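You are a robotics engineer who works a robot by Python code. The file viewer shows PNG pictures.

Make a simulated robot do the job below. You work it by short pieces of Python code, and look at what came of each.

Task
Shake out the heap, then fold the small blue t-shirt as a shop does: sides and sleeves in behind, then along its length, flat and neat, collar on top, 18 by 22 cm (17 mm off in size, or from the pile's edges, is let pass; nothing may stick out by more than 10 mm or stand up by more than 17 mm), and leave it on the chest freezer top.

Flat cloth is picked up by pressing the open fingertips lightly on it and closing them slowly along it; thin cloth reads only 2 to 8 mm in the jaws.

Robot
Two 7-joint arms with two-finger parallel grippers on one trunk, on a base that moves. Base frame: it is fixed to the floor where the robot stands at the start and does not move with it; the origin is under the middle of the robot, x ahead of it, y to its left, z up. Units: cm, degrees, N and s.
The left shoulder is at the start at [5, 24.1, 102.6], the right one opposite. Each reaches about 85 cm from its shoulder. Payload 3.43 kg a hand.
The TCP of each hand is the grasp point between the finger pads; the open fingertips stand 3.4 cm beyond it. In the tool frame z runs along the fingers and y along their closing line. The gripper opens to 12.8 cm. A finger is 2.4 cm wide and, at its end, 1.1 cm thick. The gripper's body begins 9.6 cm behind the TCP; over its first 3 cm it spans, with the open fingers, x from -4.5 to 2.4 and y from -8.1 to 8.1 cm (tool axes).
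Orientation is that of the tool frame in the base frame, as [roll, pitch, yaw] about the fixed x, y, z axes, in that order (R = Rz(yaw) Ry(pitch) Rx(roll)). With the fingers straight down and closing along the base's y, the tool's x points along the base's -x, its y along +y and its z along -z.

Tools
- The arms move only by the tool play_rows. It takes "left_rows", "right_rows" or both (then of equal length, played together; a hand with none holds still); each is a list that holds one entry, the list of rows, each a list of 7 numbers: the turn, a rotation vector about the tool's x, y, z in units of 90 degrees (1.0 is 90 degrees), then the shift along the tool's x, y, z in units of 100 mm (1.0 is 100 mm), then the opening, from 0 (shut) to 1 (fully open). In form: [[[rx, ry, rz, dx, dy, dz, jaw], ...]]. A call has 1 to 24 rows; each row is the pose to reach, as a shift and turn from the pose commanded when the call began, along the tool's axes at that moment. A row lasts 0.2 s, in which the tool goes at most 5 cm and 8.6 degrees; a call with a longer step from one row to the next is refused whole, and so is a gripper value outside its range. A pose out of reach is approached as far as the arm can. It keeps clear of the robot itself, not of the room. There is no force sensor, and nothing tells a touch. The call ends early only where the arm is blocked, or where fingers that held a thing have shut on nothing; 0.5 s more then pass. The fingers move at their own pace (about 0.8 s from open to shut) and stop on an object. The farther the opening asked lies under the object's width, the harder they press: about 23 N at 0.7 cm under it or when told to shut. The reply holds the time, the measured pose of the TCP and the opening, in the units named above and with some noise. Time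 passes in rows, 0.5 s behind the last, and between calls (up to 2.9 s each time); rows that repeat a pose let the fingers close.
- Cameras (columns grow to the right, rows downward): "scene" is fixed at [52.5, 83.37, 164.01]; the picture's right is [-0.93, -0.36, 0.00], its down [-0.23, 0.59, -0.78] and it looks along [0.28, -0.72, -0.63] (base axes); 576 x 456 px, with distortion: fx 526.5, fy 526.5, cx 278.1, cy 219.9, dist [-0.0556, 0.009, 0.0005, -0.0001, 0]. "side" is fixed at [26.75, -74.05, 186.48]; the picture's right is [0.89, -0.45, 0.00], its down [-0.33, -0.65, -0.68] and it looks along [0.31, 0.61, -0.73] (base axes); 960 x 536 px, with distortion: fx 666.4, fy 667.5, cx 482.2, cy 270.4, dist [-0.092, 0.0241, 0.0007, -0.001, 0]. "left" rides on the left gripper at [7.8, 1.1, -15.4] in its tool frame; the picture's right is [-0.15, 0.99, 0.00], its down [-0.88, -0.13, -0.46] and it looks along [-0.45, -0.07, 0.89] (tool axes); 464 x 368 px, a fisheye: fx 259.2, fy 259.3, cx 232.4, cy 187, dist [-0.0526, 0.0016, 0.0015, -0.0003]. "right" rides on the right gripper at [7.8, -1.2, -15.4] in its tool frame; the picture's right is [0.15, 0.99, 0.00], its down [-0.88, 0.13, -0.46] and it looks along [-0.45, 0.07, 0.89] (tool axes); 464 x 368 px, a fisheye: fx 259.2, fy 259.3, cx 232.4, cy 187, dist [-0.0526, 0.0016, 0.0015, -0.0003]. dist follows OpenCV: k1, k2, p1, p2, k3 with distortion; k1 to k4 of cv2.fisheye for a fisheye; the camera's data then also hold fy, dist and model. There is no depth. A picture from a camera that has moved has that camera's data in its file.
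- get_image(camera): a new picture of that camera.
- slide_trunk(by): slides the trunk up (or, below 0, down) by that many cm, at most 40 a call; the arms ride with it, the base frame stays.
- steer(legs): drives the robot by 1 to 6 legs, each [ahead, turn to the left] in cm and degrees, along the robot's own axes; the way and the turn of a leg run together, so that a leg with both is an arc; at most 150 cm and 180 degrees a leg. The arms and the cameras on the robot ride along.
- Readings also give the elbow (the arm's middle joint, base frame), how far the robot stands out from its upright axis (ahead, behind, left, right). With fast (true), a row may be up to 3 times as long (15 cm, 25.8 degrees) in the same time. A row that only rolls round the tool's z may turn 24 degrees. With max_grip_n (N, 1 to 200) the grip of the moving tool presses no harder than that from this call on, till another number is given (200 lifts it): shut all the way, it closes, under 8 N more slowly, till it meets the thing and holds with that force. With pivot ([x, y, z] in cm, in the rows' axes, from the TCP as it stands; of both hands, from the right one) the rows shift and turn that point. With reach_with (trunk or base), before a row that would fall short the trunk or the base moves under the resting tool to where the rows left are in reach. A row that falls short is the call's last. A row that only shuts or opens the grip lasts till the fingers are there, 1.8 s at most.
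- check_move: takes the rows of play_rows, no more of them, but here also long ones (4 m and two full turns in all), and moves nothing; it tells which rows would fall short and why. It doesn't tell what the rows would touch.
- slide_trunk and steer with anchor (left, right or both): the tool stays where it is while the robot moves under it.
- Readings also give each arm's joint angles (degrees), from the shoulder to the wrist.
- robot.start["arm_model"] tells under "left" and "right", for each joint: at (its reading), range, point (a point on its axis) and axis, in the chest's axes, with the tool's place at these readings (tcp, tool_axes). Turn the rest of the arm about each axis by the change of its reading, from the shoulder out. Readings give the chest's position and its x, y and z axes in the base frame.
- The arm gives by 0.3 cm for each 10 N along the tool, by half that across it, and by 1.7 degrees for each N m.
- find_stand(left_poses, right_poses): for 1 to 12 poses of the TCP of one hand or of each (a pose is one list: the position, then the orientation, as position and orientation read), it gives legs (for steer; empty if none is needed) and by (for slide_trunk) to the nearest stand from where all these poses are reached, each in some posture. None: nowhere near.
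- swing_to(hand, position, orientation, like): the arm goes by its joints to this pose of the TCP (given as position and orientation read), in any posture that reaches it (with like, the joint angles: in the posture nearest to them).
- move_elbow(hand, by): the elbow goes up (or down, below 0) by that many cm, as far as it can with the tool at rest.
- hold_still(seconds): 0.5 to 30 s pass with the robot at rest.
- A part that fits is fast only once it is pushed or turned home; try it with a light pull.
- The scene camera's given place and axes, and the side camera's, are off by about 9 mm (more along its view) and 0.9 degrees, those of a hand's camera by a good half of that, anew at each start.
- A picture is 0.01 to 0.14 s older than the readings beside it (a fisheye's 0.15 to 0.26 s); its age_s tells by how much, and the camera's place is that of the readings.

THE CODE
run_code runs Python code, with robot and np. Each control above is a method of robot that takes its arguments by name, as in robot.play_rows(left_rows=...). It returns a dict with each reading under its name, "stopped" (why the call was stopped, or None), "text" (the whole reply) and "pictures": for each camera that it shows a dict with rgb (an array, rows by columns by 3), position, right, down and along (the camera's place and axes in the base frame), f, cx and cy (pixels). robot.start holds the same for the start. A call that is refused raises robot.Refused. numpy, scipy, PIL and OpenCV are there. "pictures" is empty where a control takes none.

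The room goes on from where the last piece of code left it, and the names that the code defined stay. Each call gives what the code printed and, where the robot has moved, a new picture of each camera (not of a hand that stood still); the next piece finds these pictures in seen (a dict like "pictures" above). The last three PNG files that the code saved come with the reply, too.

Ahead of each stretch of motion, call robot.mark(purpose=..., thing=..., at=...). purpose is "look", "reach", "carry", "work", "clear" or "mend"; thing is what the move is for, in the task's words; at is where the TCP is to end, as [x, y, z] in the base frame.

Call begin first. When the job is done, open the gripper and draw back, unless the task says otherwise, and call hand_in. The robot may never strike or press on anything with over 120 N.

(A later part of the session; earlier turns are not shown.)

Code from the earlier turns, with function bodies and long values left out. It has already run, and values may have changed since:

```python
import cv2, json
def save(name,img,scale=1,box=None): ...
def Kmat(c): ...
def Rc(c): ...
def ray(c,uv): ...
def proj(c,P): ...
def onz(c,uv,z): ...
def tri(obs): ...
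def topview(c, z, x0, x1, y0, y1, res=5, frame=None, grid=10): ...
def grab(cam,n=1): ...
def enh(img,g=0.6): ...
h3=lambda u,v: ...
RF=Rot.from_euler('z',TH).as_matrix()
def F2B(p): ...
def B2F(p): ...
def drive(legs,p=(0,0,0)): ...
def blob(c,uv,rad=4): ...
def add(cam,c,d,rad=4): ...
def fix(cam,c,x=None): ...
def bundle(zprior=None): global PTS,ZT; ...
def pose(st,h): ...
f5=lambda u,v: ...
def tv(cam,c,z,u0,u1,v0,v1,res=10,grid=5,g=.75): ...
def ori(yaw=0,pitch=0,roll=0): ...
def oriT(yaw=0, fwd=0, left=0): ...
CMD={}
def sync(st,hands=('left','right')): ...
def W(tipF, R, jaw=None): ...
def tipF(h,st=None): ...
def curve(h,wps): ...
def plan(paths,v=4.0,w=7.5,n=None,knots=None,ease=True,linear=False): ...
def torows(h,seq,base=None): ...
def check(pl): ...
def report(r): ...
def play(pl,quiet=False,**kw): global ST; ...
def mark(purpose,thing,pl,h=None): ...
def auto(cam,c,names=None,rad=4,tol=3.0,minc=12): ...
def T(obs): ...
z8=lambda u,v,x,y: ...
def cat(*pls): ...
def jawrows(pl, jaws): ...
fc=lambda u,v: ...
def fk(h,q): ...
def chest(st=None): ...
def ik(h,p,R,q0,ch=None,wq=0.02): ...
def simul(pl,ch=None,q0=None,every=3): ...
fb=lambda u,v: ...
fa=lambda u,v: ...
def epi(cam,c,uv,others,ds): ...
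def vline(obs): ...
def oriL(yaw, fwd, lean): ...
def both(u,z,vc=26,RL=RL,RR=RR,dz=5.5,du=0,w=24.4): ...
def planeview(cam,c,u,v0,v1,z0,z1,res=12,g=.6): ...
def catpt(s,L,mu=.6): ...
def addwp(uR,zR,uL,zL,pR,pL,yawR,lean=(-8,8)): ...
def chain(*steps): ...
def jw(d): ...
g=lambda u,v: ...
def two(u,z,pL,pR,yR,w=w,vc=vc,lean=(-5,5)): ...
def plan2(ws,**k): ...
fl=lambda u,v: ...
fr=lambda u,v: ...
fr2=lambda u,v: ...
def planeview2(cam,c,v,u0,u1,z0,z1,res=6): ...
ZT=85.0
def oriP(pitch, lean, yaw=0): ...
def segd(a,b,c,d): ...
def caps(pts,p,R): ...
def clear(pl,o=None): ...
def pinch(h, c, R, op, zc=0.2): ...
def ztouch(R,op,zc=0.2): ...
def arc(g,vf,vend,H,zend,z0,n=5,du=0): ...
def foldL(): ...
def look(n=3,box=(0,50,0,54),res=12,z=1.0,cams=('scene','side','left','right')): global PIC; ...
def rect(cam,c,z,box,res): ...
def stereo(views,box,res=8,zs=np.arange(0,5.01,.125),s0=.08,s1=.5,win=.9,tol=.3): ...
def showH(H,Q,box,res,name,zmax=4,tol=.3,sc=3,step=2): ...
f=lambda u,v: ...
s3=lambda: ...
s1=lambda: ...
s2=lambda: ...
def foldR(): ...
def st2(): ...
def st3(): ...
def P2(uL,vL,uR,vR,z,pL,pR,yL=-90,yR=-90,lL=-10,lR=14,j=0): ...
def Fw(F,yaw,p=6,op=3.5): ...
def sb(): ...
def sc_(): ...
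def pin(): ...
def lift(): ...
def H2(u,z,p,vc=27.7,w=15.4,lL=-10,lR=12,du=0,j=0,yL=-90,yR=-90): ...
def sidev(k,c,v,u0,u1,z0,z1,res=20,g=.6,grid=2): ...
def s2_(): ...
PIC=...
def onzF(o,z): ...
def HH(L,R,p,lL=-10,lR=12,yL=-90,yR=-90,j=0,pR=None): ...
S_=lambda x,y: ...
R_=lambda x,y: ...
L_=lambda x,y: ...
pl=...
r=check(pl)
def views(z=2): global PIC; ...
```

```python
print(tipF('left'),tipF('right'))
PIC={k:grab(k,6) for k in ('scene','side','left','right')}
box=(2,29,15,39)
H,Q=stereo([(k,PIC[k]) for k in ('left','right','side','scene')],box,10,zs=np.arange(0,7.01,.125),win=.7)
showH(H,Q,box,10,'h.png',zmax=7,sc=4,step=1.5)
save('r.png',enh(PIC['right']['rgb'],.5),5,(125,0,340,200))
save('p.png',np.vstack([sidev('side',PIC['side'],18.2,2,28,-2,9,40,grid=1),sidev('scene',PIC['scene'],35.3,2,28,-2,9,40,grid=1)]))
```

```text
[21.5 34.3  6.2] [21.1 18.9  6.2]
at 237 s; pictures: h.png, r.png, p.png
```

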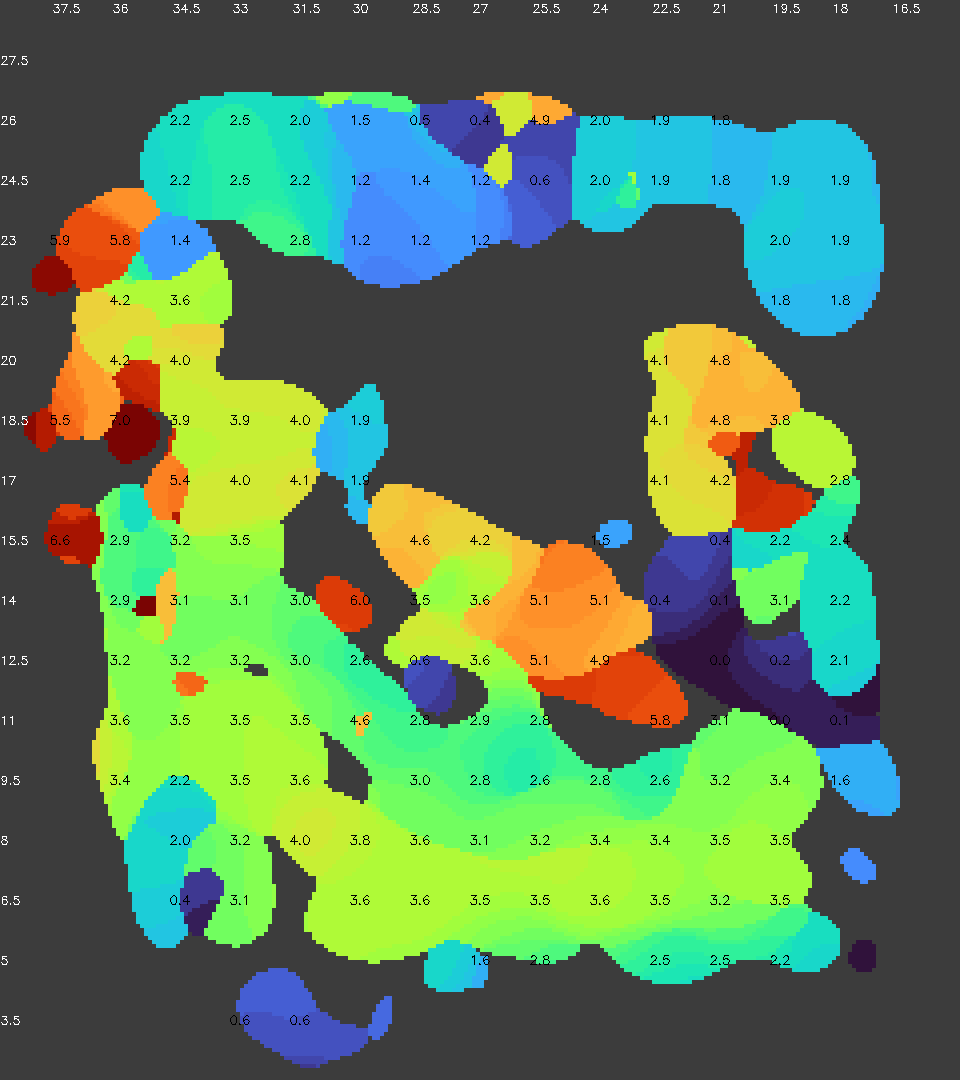

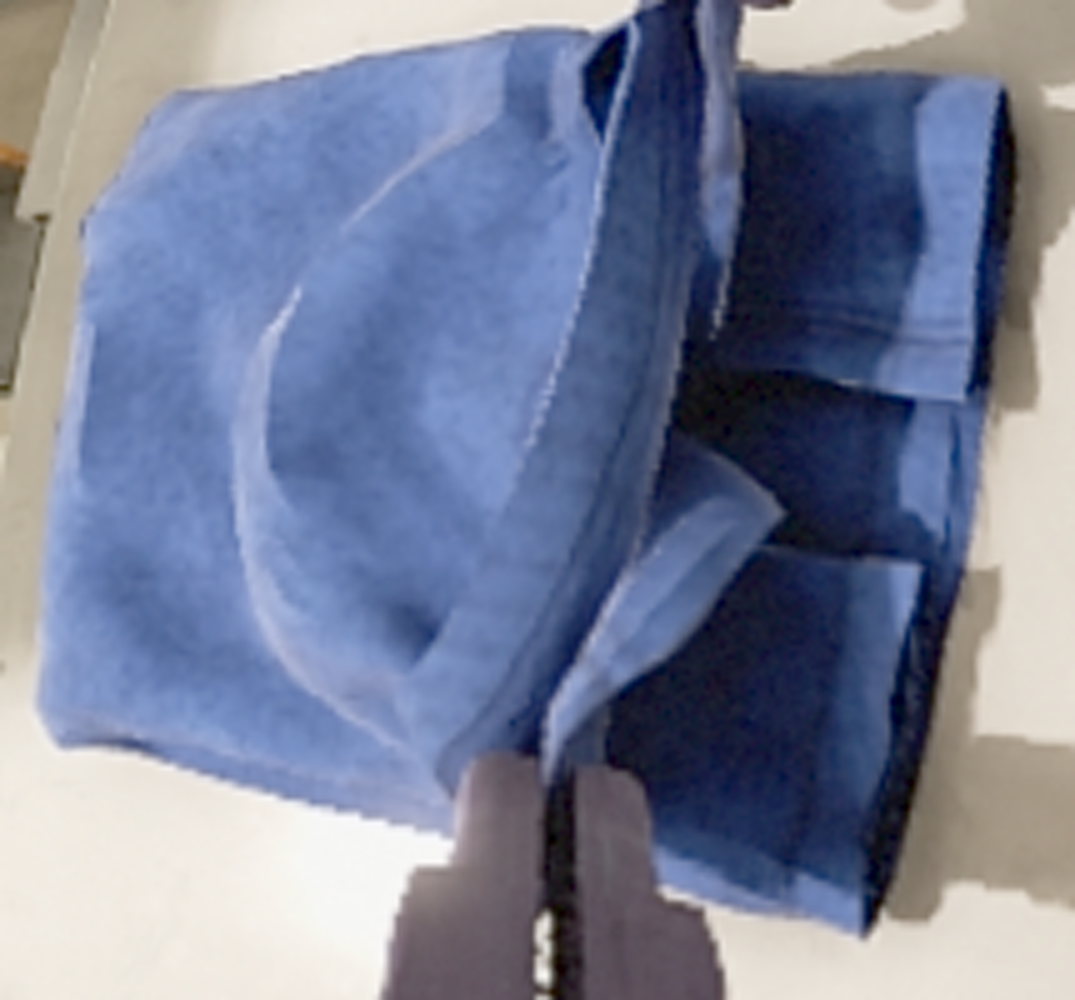

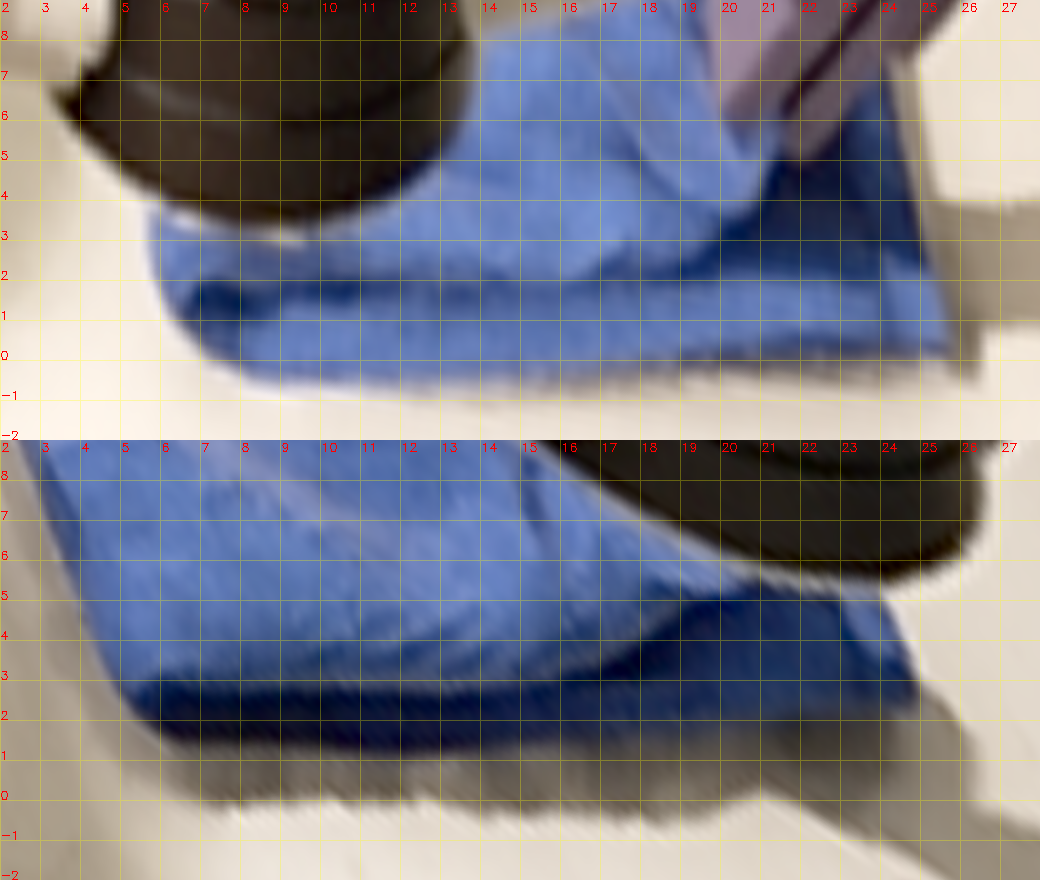

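```python
def shp(img,g=.6,s=1.2,a=1.2):
    x=enh(img,g).astype(np.float32); return np.clip(x+a*(x-cv2.GaussianBlur(x,(0,0),s)),0,255).astype(np.uint8)
def gray(img,box,sc,lo=2,hi=99.5):
    x=img[box[1]:box[3],box[0]:box[2]].astype(np.float32); m=(x[...,2]>x[...,0]*1.35); g=x.sum(2)**.6
    a,b=np.percentile(g[m],[lo,hi]); g=np.clip((g-a)/(b-a),0,1)*255; o=np.dstack([g*.85,g*.9,g]); o[~m]=x[~m]*.6+40
    return cv2.resize(o.astype(np.uint8),None,fx=sc,fy=sc,interpolation=cv2.INTER_CUBIC)
PIC={k:grab(k,10) for k in ('scene','side','left','right')}
save('r.png',gray(PIC['right']['rgb'],(125,0,300,175),6,25))
save('l.png',gray(PIC['left']['rgb'],(130,115,260,240),8,25))
save('s.png',np.vstack([gray(PIC['side']['rgb'],(435,270,555,330),9,10),gray(PIC['scene']['rgb'],(268,250,388,320),9,10)]))
```

```text
at 237 s; pictures: r.png, l.png, s.png
```

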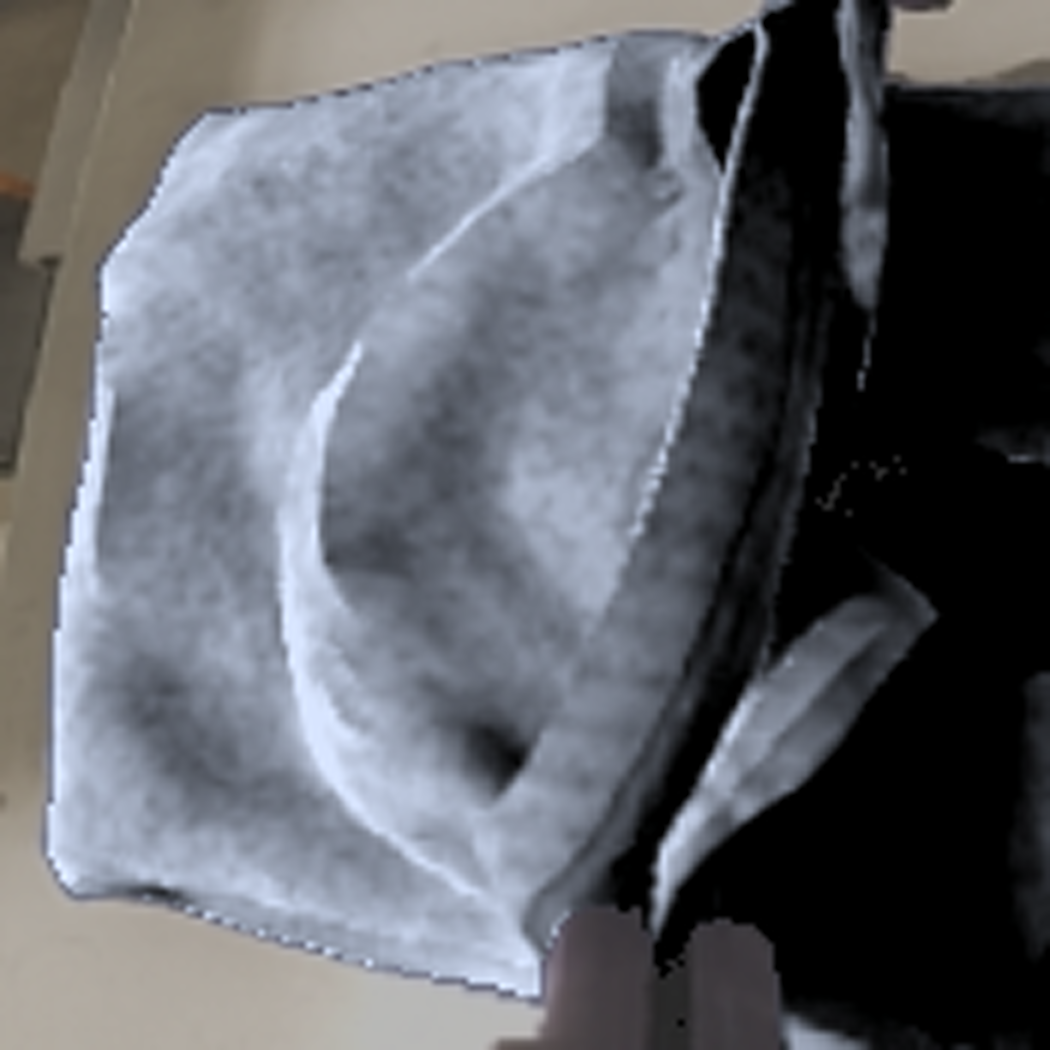

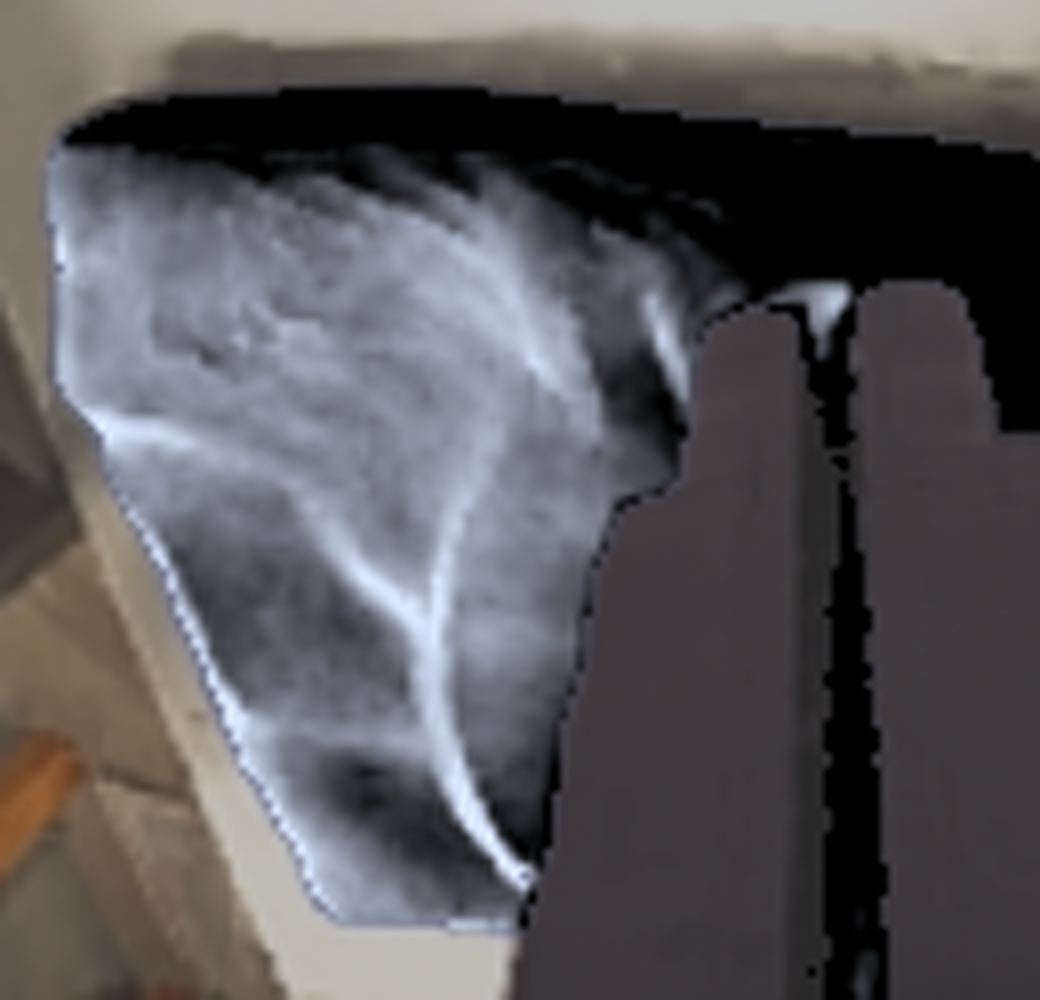

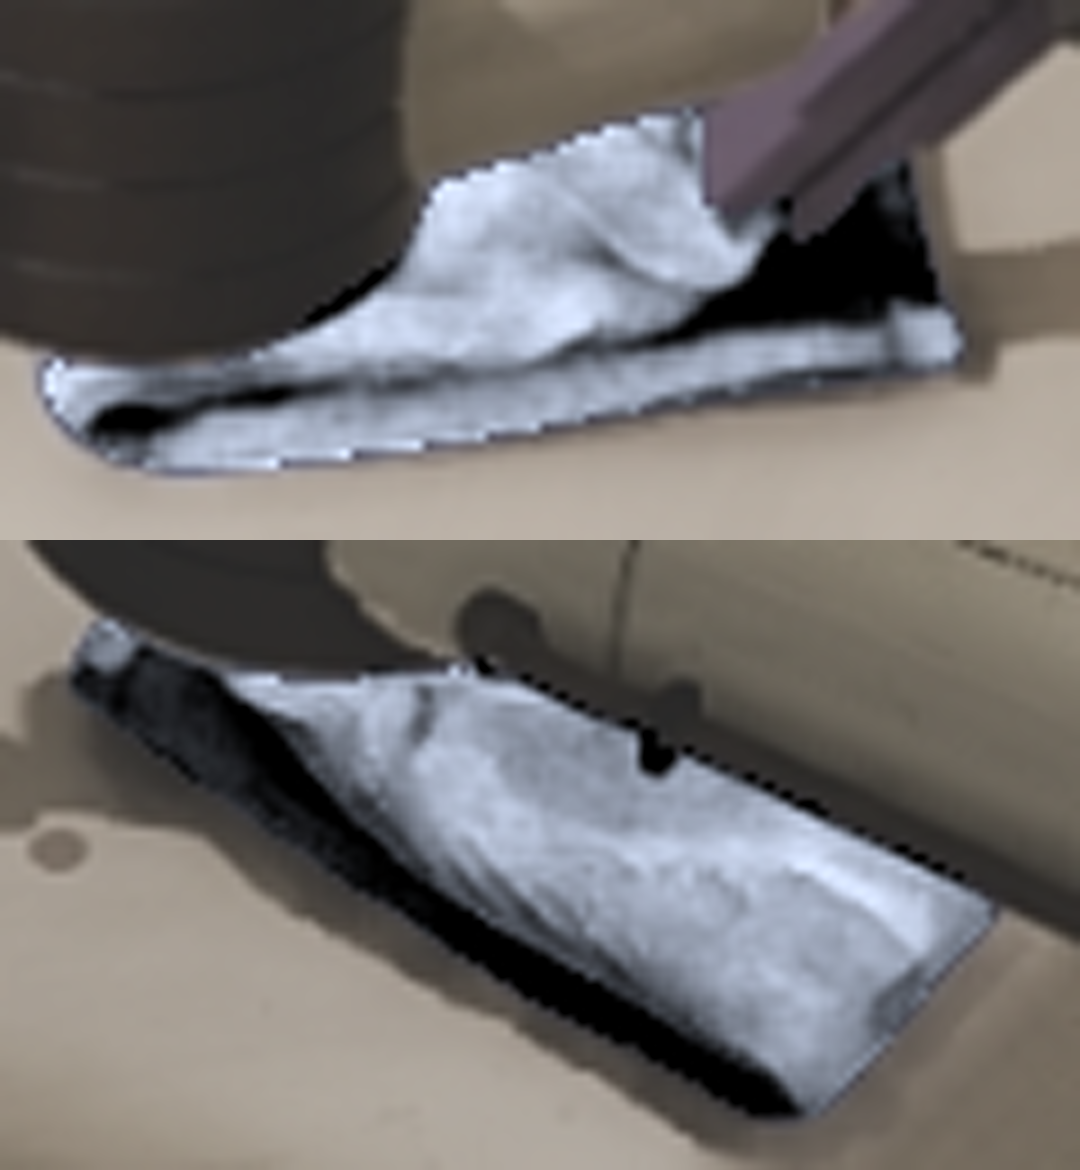

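```python
pl=plan2([HH([22.3,34.55,3.6],[21.9,18.8,3.4],-29,-11,13,-90,-90)],v=1.0)
o=clear(pl); r=check(pl)
if 'every row' in r['text']:
    mark('work','t-shirt: fold along its length',pl,'left'); play(pl)
    PIC={k:grab(k,6) for k in ('scene','side','left','right')}
    save('r.png',np.hstack([enh(PIC['right']['rgb'],.5)[0:220,100:330],enh(PIC['left']['rgb'],.5)[70:290,100:330]]),3.2)
    save('t.png',np.vstack([np.hstack([tv(k,PIC[k],ZT+2.5,2,29,14,40,20,grid=2,g=.55) for k in kk]) for kk in (('scene','side'),('left','right'))]))
    box=(2,29,15,39)
    H,Q=stereo([(k,PIC[k]) for k in ('left','right','side','scene')],box,10,zs=np.arange(1,7.01,.125),win=.8)
    showH(H,Q,box,10,'h.png',zmax=7,sc=4,step=1.5)
```

```text
arms gap (np.float64(6.4), 0, 'wrist', 'cam') post gap (np.float64(12.9), 0, 'fore') max ik err {'left': np.float64(0.1), 'right': np.float64(0.0)} end q {'left': [83.0, -3.0, -103.0, 15.0, 120.0, -104.0, -70.0], 'right': [85.0, 1.0, -106.0, 25.0, -54.0, 99.0, -63.0]}
4 rows: every row is in reach
left tip [22.25 34.48  3.62] cmd [22.3  34.55  3.6 ] jaw 0.36 q [82.1, -8.5, -113.7, 2.9, 128.8, -106.9, -75.5] elbow [  5.4   43.18 115.8 ]
right tip [21.81 18.85  3.4 ] cmd [21.9 18.8  3.4] jaw 0.32 q [84.2, 0.9, -105.8, 24.3, -54.2, 99.4, -63.4] elbow [  6.87   2.81 117.1 ]
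t 237.9 stopped None chest [-29.32  24.98 120.77]
at 238 s; pictures: scene, right, left, side, r.png, t.png, h.png
```

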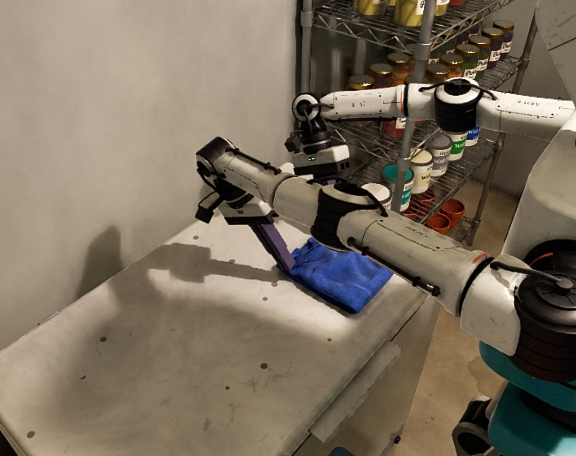

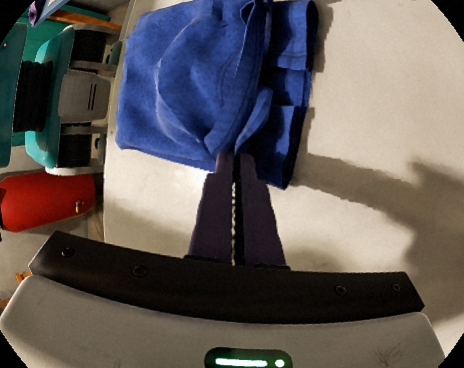

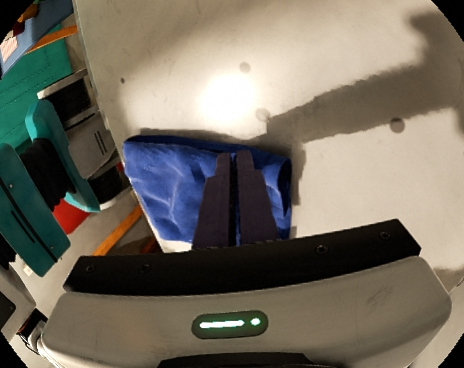

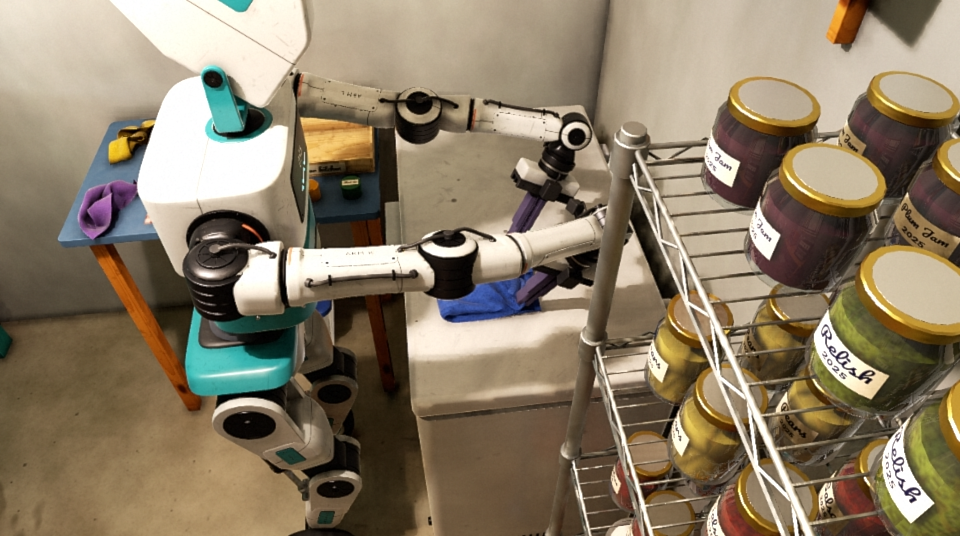

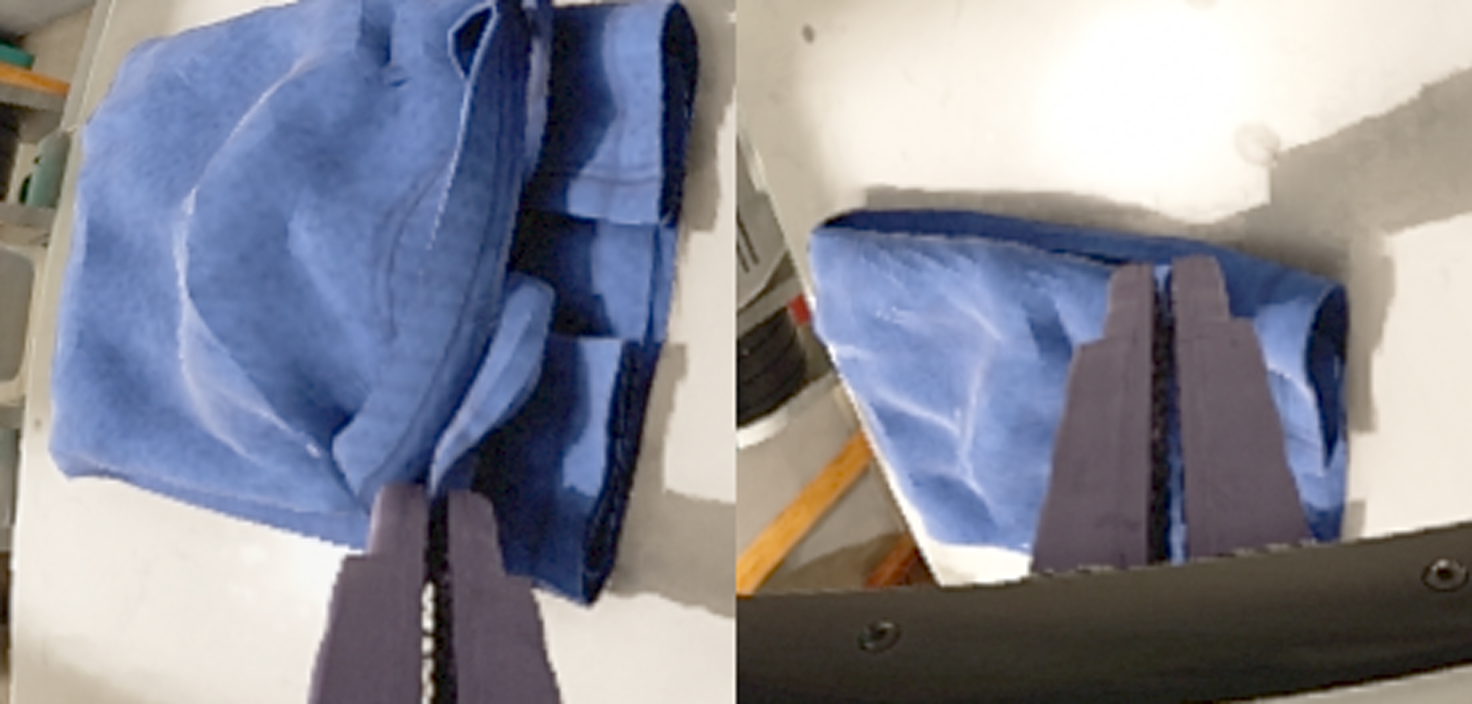

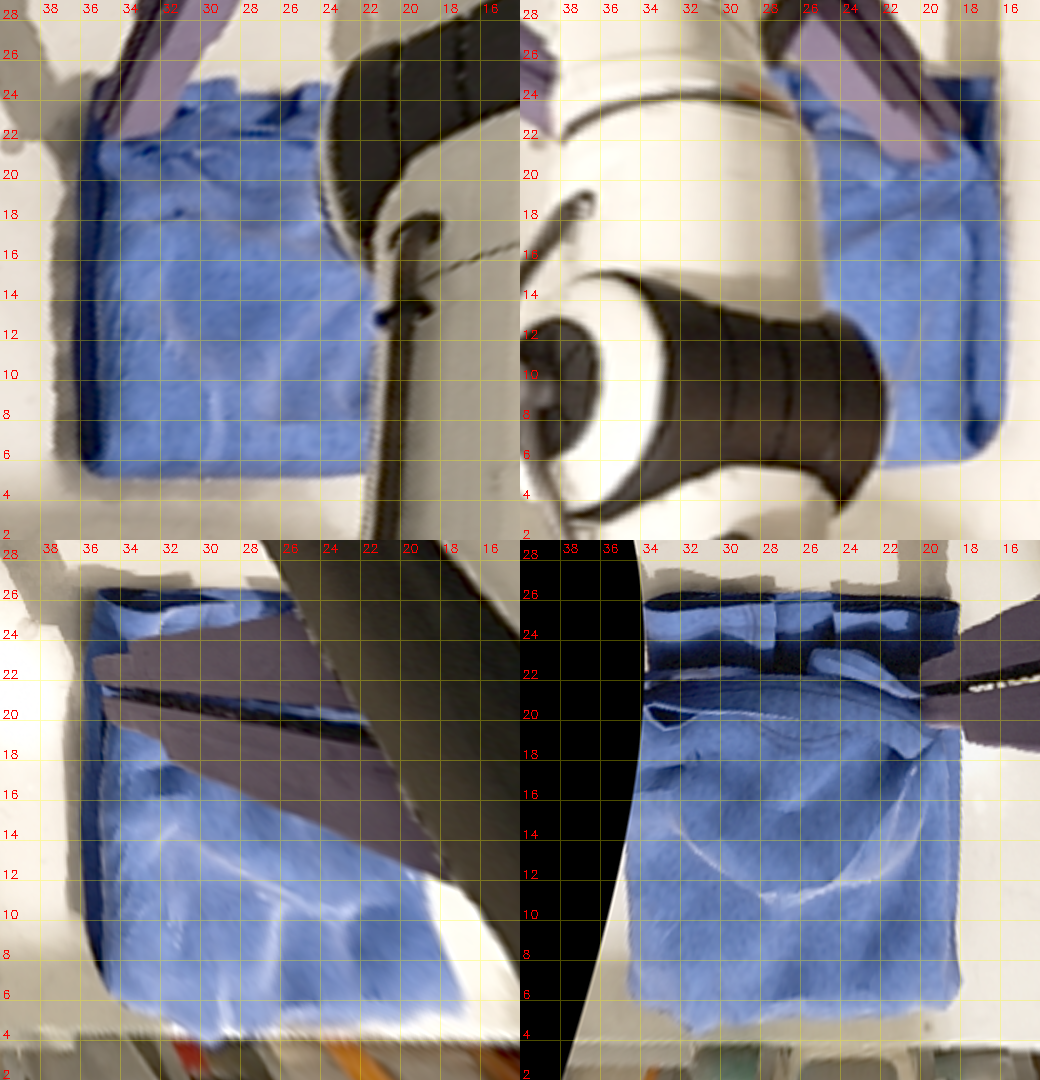

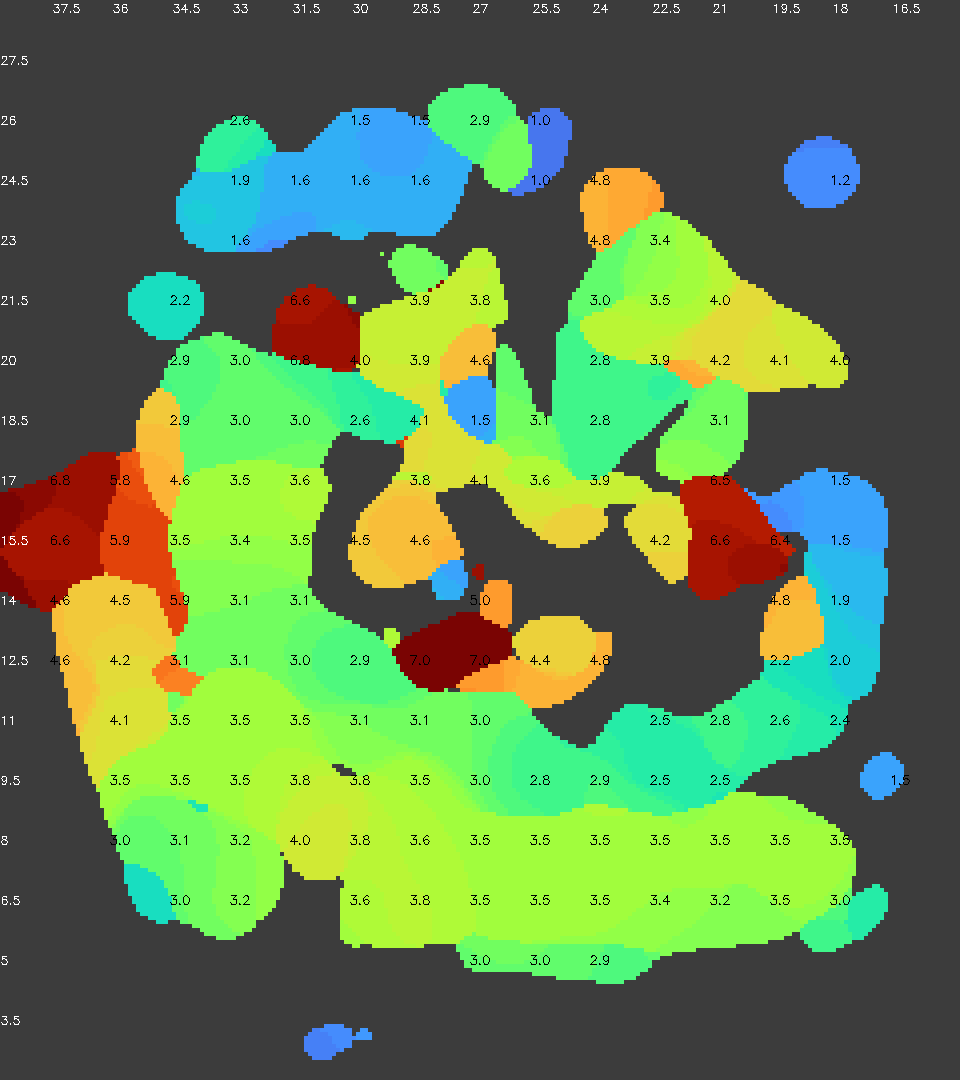

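```python
def a1(): return plan2([HH([22.9,34.55,3.75],[22.5,18.8,3.55],-23,-11,13,j=2.4)],knots=[4])
def a2(): return plan2([HH([23.6,34.55,4.7],[23.2,18.8,4.5],-20,-11,13,j=2.5),HH([26.2,34.6,5.2],[25.8,18.7,5.0],-11,-11,13,j=2.6)],v=1.2,w=5)
def a3(): return plan2([HH([26.0,35.2,8.5],[25.6,18.0,8.5],-2,-11,13,j=2.8),HH([19,36.5,13],[19,16.0,13],16,-11,13,j=3.0)],v=3.5,w=7)
pl=chain(a1,a2,a3); o=clear(pl); r=check(pl)
def views(z=3.0,n=6):
    global PIC,H,Q
    PIC={k:grab(k,n) for k in ('scene','side','left','right')}
    save('r.png',np.hstack([enh(PIC['right']['rgb'],.5)[0:260,100:380],enh(PIC['left']['rgb'],.5)[60:320,100:380]]),2.7)
    save('t.png',np.vstack([np.hstack([tv(k,PIC[k],ZT+z,2,29,14,40,20,grid=2,g=.55) for k in kk]) for kk in (('scene','side'),('left','right'))]))
    box=(2,29,15,39)
    H,Q=stereo([(k,PIC[k]) for k in ('left','right','side','scene')],box,10,zs=np.arange(1,7.01,.125),win=.8)
    showH(H,Q,box,10,'h.png',zmax=7,sc=4,step=1.5)
if 'every row' in r['text']:
    mark('clear','t-shirt: collar end',pl,'left'); play(pl); views()
```

```text
arms gap (np.float64(6.6), 3, 'wrist', 'cam') post gap (np.float64(10.1), 9, 'fore') max ik err {'left': np.float64(18.5), 'right': np.float64(0.0)} end q {'left': [95.0, -11.0, -117.0, 3.0, 126.0, -99.0, -79.0], 'right': [111.0, 40.0, -111.0, 113.0, -89.0, 60.0, -18.0]}
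14 rows: every row is in reach
left tip [18.99 36.53 12.99] cmd [19.  36.5 13. ] jaw 3.06 q [120.1, 37.0, -121.3, 112.6, 96.6, -54.3, -20.8] elbow [ -2.09  66.83 132.8 ]
right tip [18.98 16.01 13.02] cmd [19. 16. 13.] jaw 2.83 q [113.4, 39.2, -113.0, 113.4, -88.0, 58.6, -17.6] elbow [ -0.25 -16.92 130.  ]
t 241.4 stopped None chest [-29.3   24.99 120.72]
at 241 s; pictures: scene, right, left, side, r.png, t.png, h.png
```

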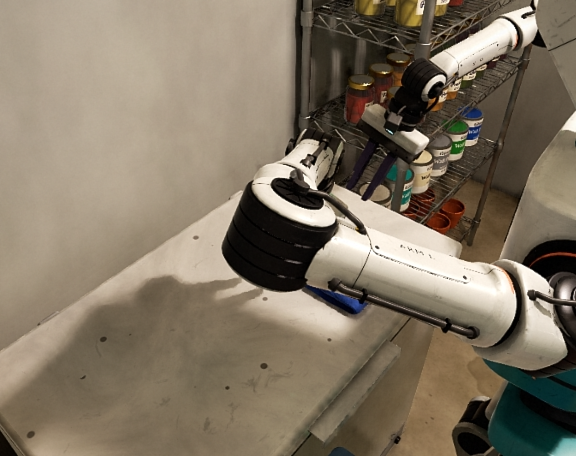

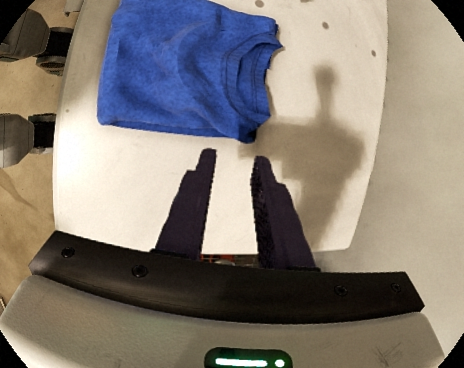

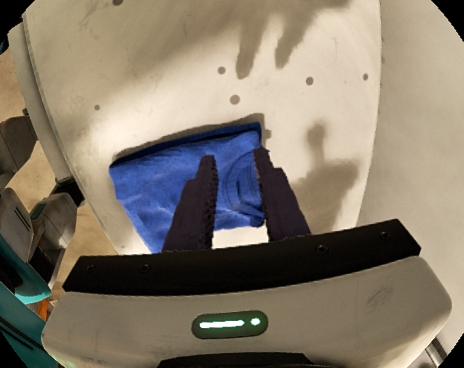

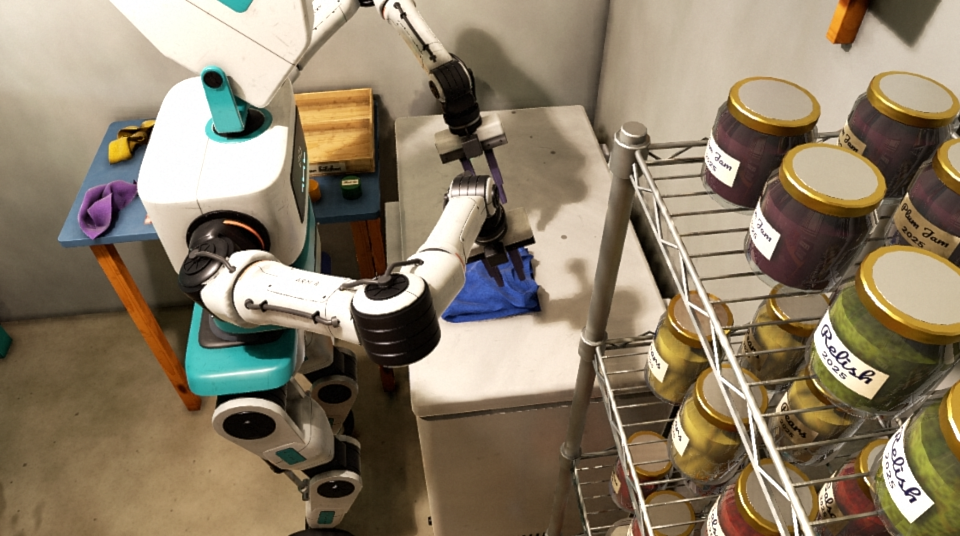

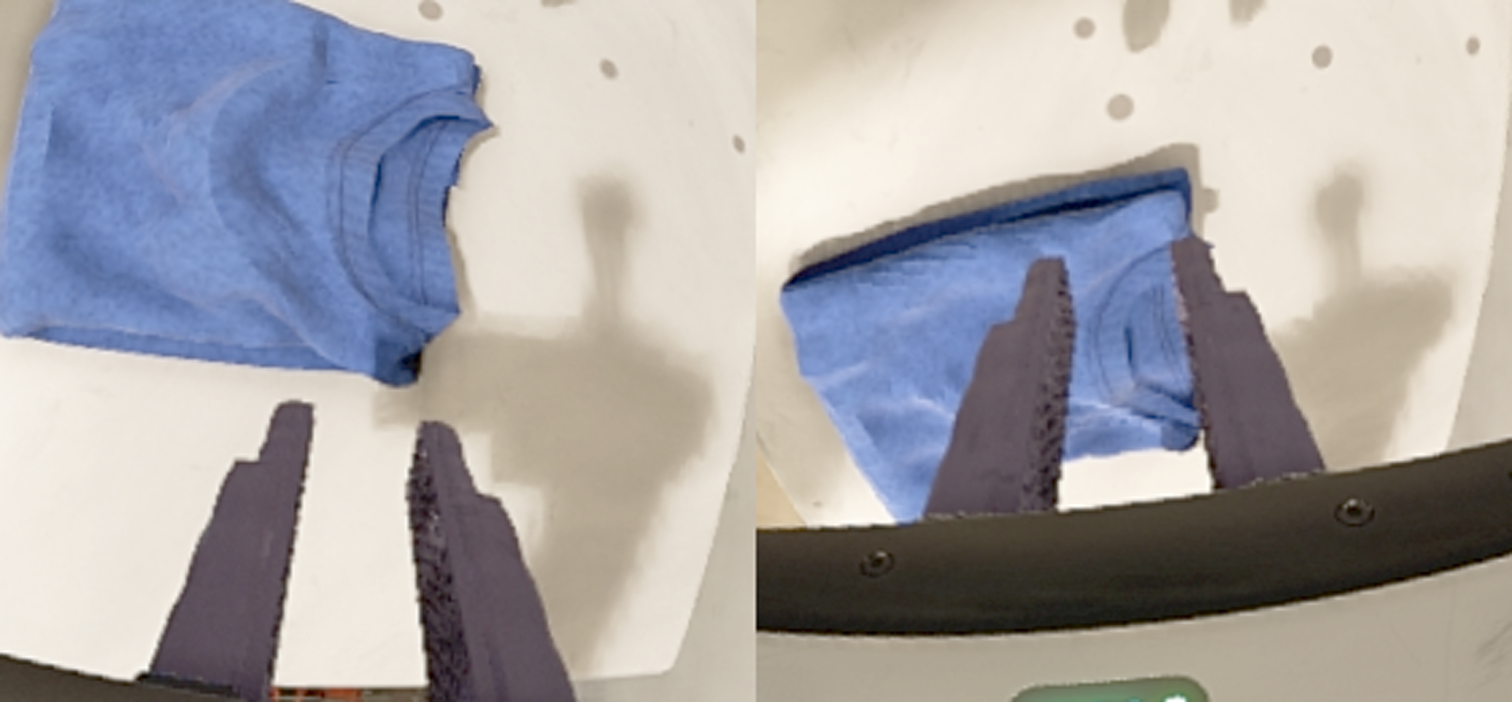

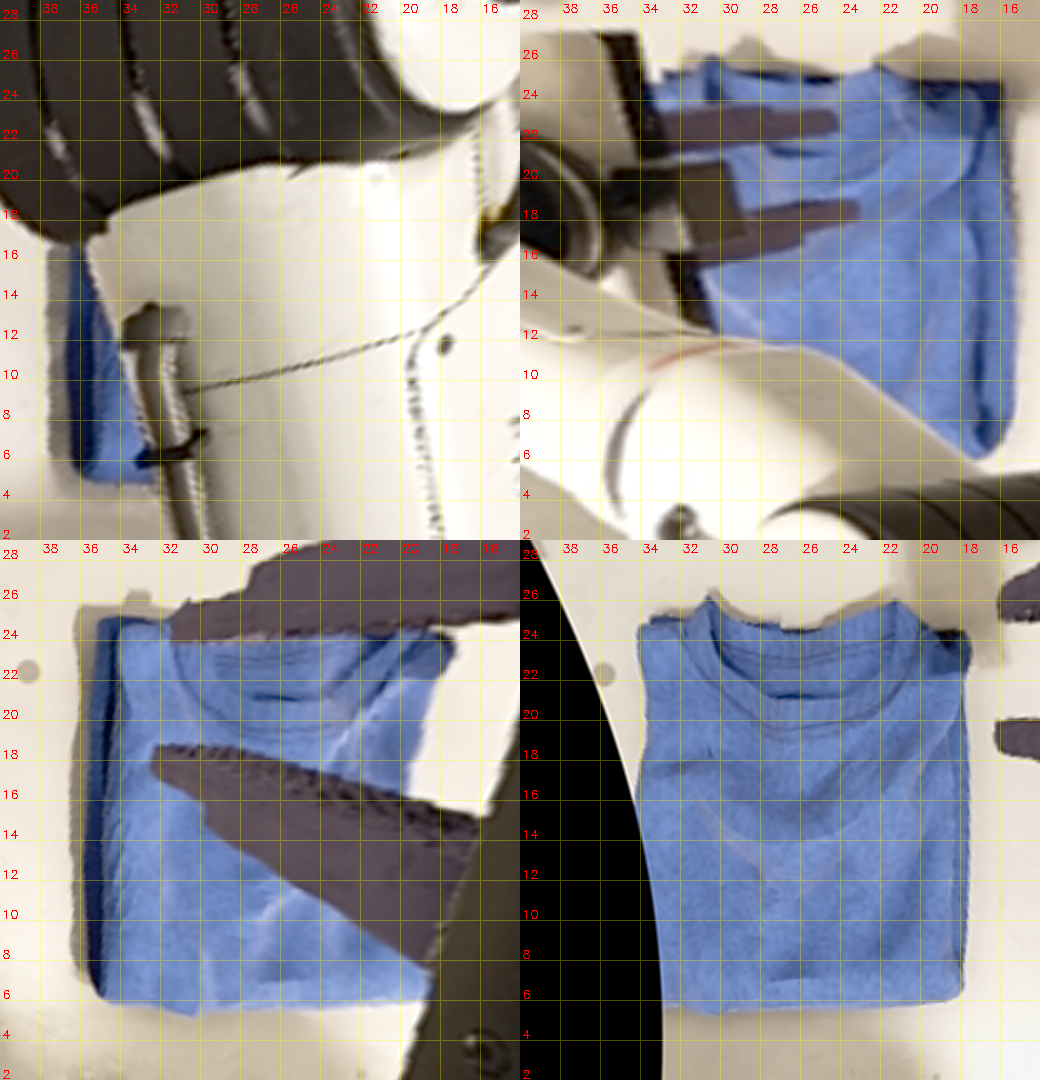

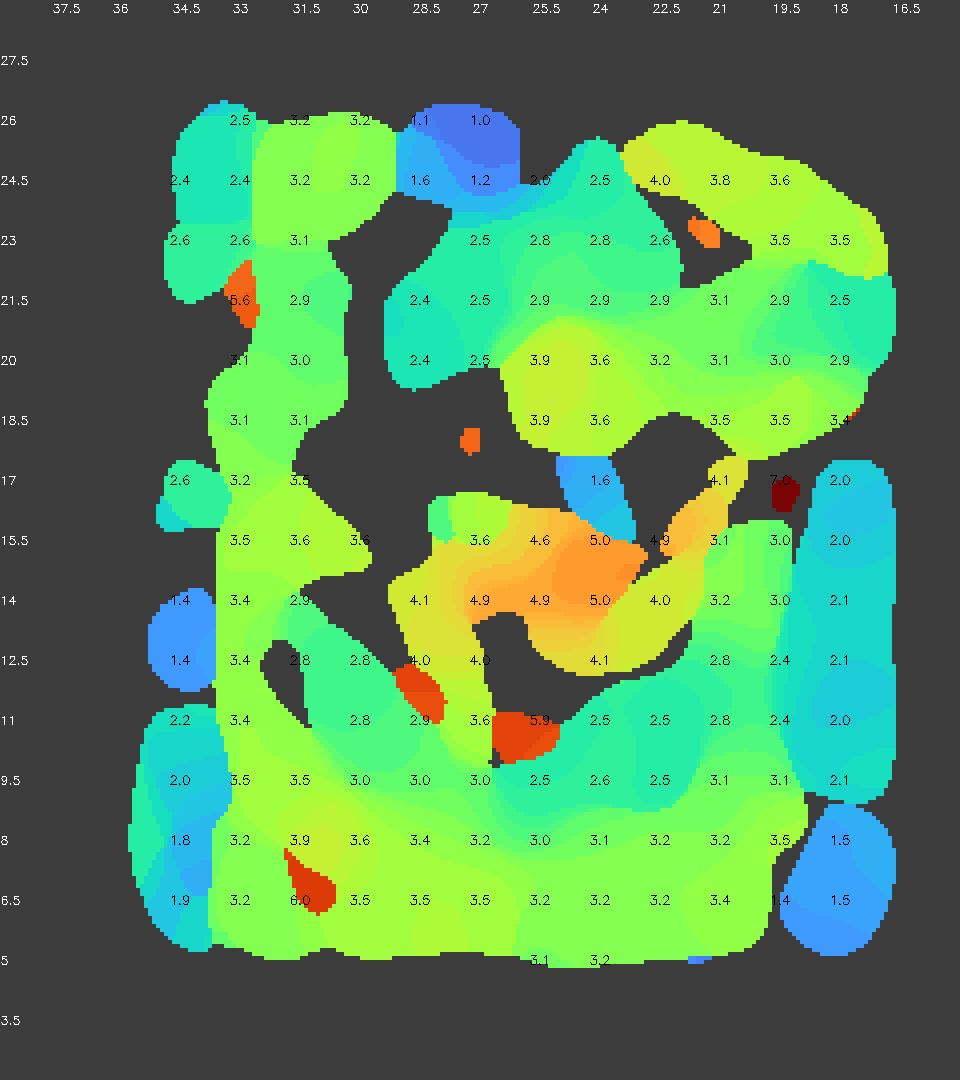

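```python
def lowz(R,op=0):
    Rf=RF.T@R; return 1.2*abs(Rf[2,0])+(op/2+1.1)*abs(Rf[2,1])
def Wl(p,R,op=0): return W([p[0],p[1],p[2]+lowz(R,op)],R,op)
def clear2(pl):
    pl={h:pl.get(h,[CMD[h]]*len(next(iter(pl.values())))) for h in('left','right')}
    o=simul(pl,every=0); best=(99,); bf=99
    for i in range(len(pl['left'])):
        A=caps(o['left'][i][2],*pl['left'][i][:2]);B=caps(o['right'][i][2],*pl['right'][i][:2])
        for n1,a,b,r1 in A:
            for n2,c,d,r2 in B:
                g=segd(a,b,c,d)-r1-r2
                if n1==n2=='fing': bf=min(bf,g+5); continue
                if g<best[0]: best=(round(float(g),1),i,n1,n2)
    print('gap',best,'finger axes',round(bf,1),'ik',{h:round(float(max(x[1] for x in o[h])),1) for h in o},{h:np.round(o[h][-1][0]).tolist() for h in o})
for RLp,RRs in [(oriL(-90,-14,-20),oriL(-90,27,16)),(oriL(-90,-18,-24),oriL(-90,28,18)),(oriL(-90,-18,-14),oriL(-90,30,12)),(oriL(-90,-20,-20),oriL(-70,30,14))]:
    pl=plan({'left':[Wl([21,28,6],RLp),Wl([20.7,26.6,1.5],RLp),Wl([20.7,26.6,1.5],RLp)],'right':[Wl([16,23,7],RRs),Wl([16.2,24.6,2.5],RRs),Wl([6.5,25.2,2.2],RRs)]})
    clear2(pl)
```

```text
gap (4.2, 6, 'bar', 'bar') finger axes 6.5 ik {'left': 0.0, 'right': 0.0} {'left': [91.0, 14.0, -111.0, 64.0, 126.0, -68.0, -49.0], 'right': [94.0, 21.0, -116.0, 135.0, -139.0, 70.0, 35.0]}
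gap (6.2, 6, 'bar', 'bar') finger axes 6.4 ik {'left': 0.0, 'right': 0.0} {'left': [89.0, 14.0, -109.0, 59.0, 130.0, -71.0, -54.0], 'right': [92.0, 23.0, -116.0, 137.0, -143.0, 70.0, 34.0]}
gap (3.0, 6, 'bar', 'bar') finger axes 6.3 ik {'left': 0.1, 'right': 0.0} {'left': [91.0, 7.0, -112.0, 53.0, 127.0, -78.0, -51.0], 'right': [95.0, 15.0, -118.0, 135.0, -138.0, 76.0, 40.0]}
gap (3.6, 7, 'bar', 'bar') finger axes 6.7 ik {'left': 0.0, 'right': 0.0} {'left': [89.0, 10.0, -110.0, 53.0, 130.0, -77.0, -54.0], 'right': [95.0, 16.0, -119.0, 136.0, -141.0, 74.0, 20.0]}
at 241 s; pictures: none, as the robot has not moved
```

```python
RLp,RRs=oriL(-90,-14,-20),oriL(-90,27,16)
def b1(): return plan({'left':[Wl([20.8,28.2,6.0],RLp),Wl([20.7,26.8,3.2],RLp),Wl([20.7,26.7,1.6],RLp)],'right':[Wl([16.5,22.5,8.0],RRs),Wl([16.2,24.3,5.8],RRs),Wl([16.2,24.5,4.6],RRs)]},v=2.6,w=7)
def b2(): return plan({'right':[Wl([15.6,24.6,2.9],RRs),Wl([14.2,24.7,2.45],RRs),Wl([10.5,25.0,2.2],RRs),Wl([7.0,25.3,2.1],RRs),Wl([6.3,25.3,2.6],RRs)]},v=0.9)
def b3(): return plan({'left':[Wl([20.8,26.9,2.6],RLp),Wl([21,28.5,7],RLp,1.0),W([15.5,38,15],oriL(-90,0,-11),11)],'right':[Wl([6.0,25.0,5.2],RRs),Wl([8,22,10],oriL(-90,20,16),1.5),W([15.5,16.5,17],oriL(-90,3,17),8)]},v=3.0,w=7)
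pl=chain(b1,b2,b3); clear2(pl); r=check(pl)
def views(z=3.0,n=6):
    global PIC,H,Q
    PIC={k:grab(k,n) for k in ('scene','side','left','right')}
    save('r.png',np.hstack([enh(PIC['right']['rgb'],.5)[0:200,110:360],enh(PIC['left']['rgb'],.5)[85:285,110:360]]),3)
    save('t.png',np.vstack([np.hstack([tv(k,PIC[k],ZT+z,2,29,14,40,20,grid=2,g=.55) for k in kk]) for kk in (('scene','side'),('left','right'))]))
    box=(2,29,15,39)
    H,Q=stereo([(k,PIC[k]) for k in ('left','right','side','scene')],box,10,zs=np.arange(1,6.01,.125),win=.8)
    showH(H,Q,box,10,'h.png',zmax=7,sc=4,step=1.5)
if 'every row' in r['text']:
    p=b1(); mark('reach','t-shirt: hump on the chest',p,'right'); play(p,quiet=True)
    p=b2(); mark('work','t-shirt: smooth it flat',p,'right'); play(p)
    MID={k:grab(k,2) for k in ('left','right')}
    p=b3(); mark('clear','t-shirt',p,'right'); play(p); views()
```

```text
gap (4.7, 10, 'bar', 'bar') finger axes 6.7 ik {'left': 0.0, 'right': 0.0} {'left': [117.0, 38.0, -114.0, 103.0, 115.0, -70.0, -34.0], 'right': [107.0, 42.0, -98.0, 107.0, -73.0, 73.0, -26.0]}
32 rows: every row is in reach
left tip [20.71 26.71  2.24] cmd [20.7  26.7   2.26] jaw 0.0 q [92.0, 14.0, -112.4, 63.8, 127.5, -67.7, -50.0] elbow [  5.84  55.3  121.1 ]
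right tip [ 6.25 25.34  3.43] cmd [ 6.3  25.3   3.39] jaw 0.0 q [95.8, 20.1, -117.0, 135.8, -137.8, 69.6, 36.4] elbow [  5.83  -7.61 122.9 ]
t 246.9 stopped None chest [-29.32  24.98 120.77]
left tip [15.56 38.02 14.92] cmd [15.5 38.  15. ] jaw 11.03 q [118.3, 37.5, -116.3, 103.2, 116.4, -68.5, -34.5] elbow [ -1.94  66.99 132.2 ]
right tip [15.47 16.5  16.99] cmd [15.5 16.5 17. ] jaw 8.03 q [110.0, 41.5, -102.0, 107.2, -70.3, 70.2, -26.9] elbow [ -0.49 -17.75 128.8 ]
t 249.4 stopped None chest [-29.3   24.96 120.77]
at 249 s; pictures: scene, right, left, side, r.png, t.png, h.png
```

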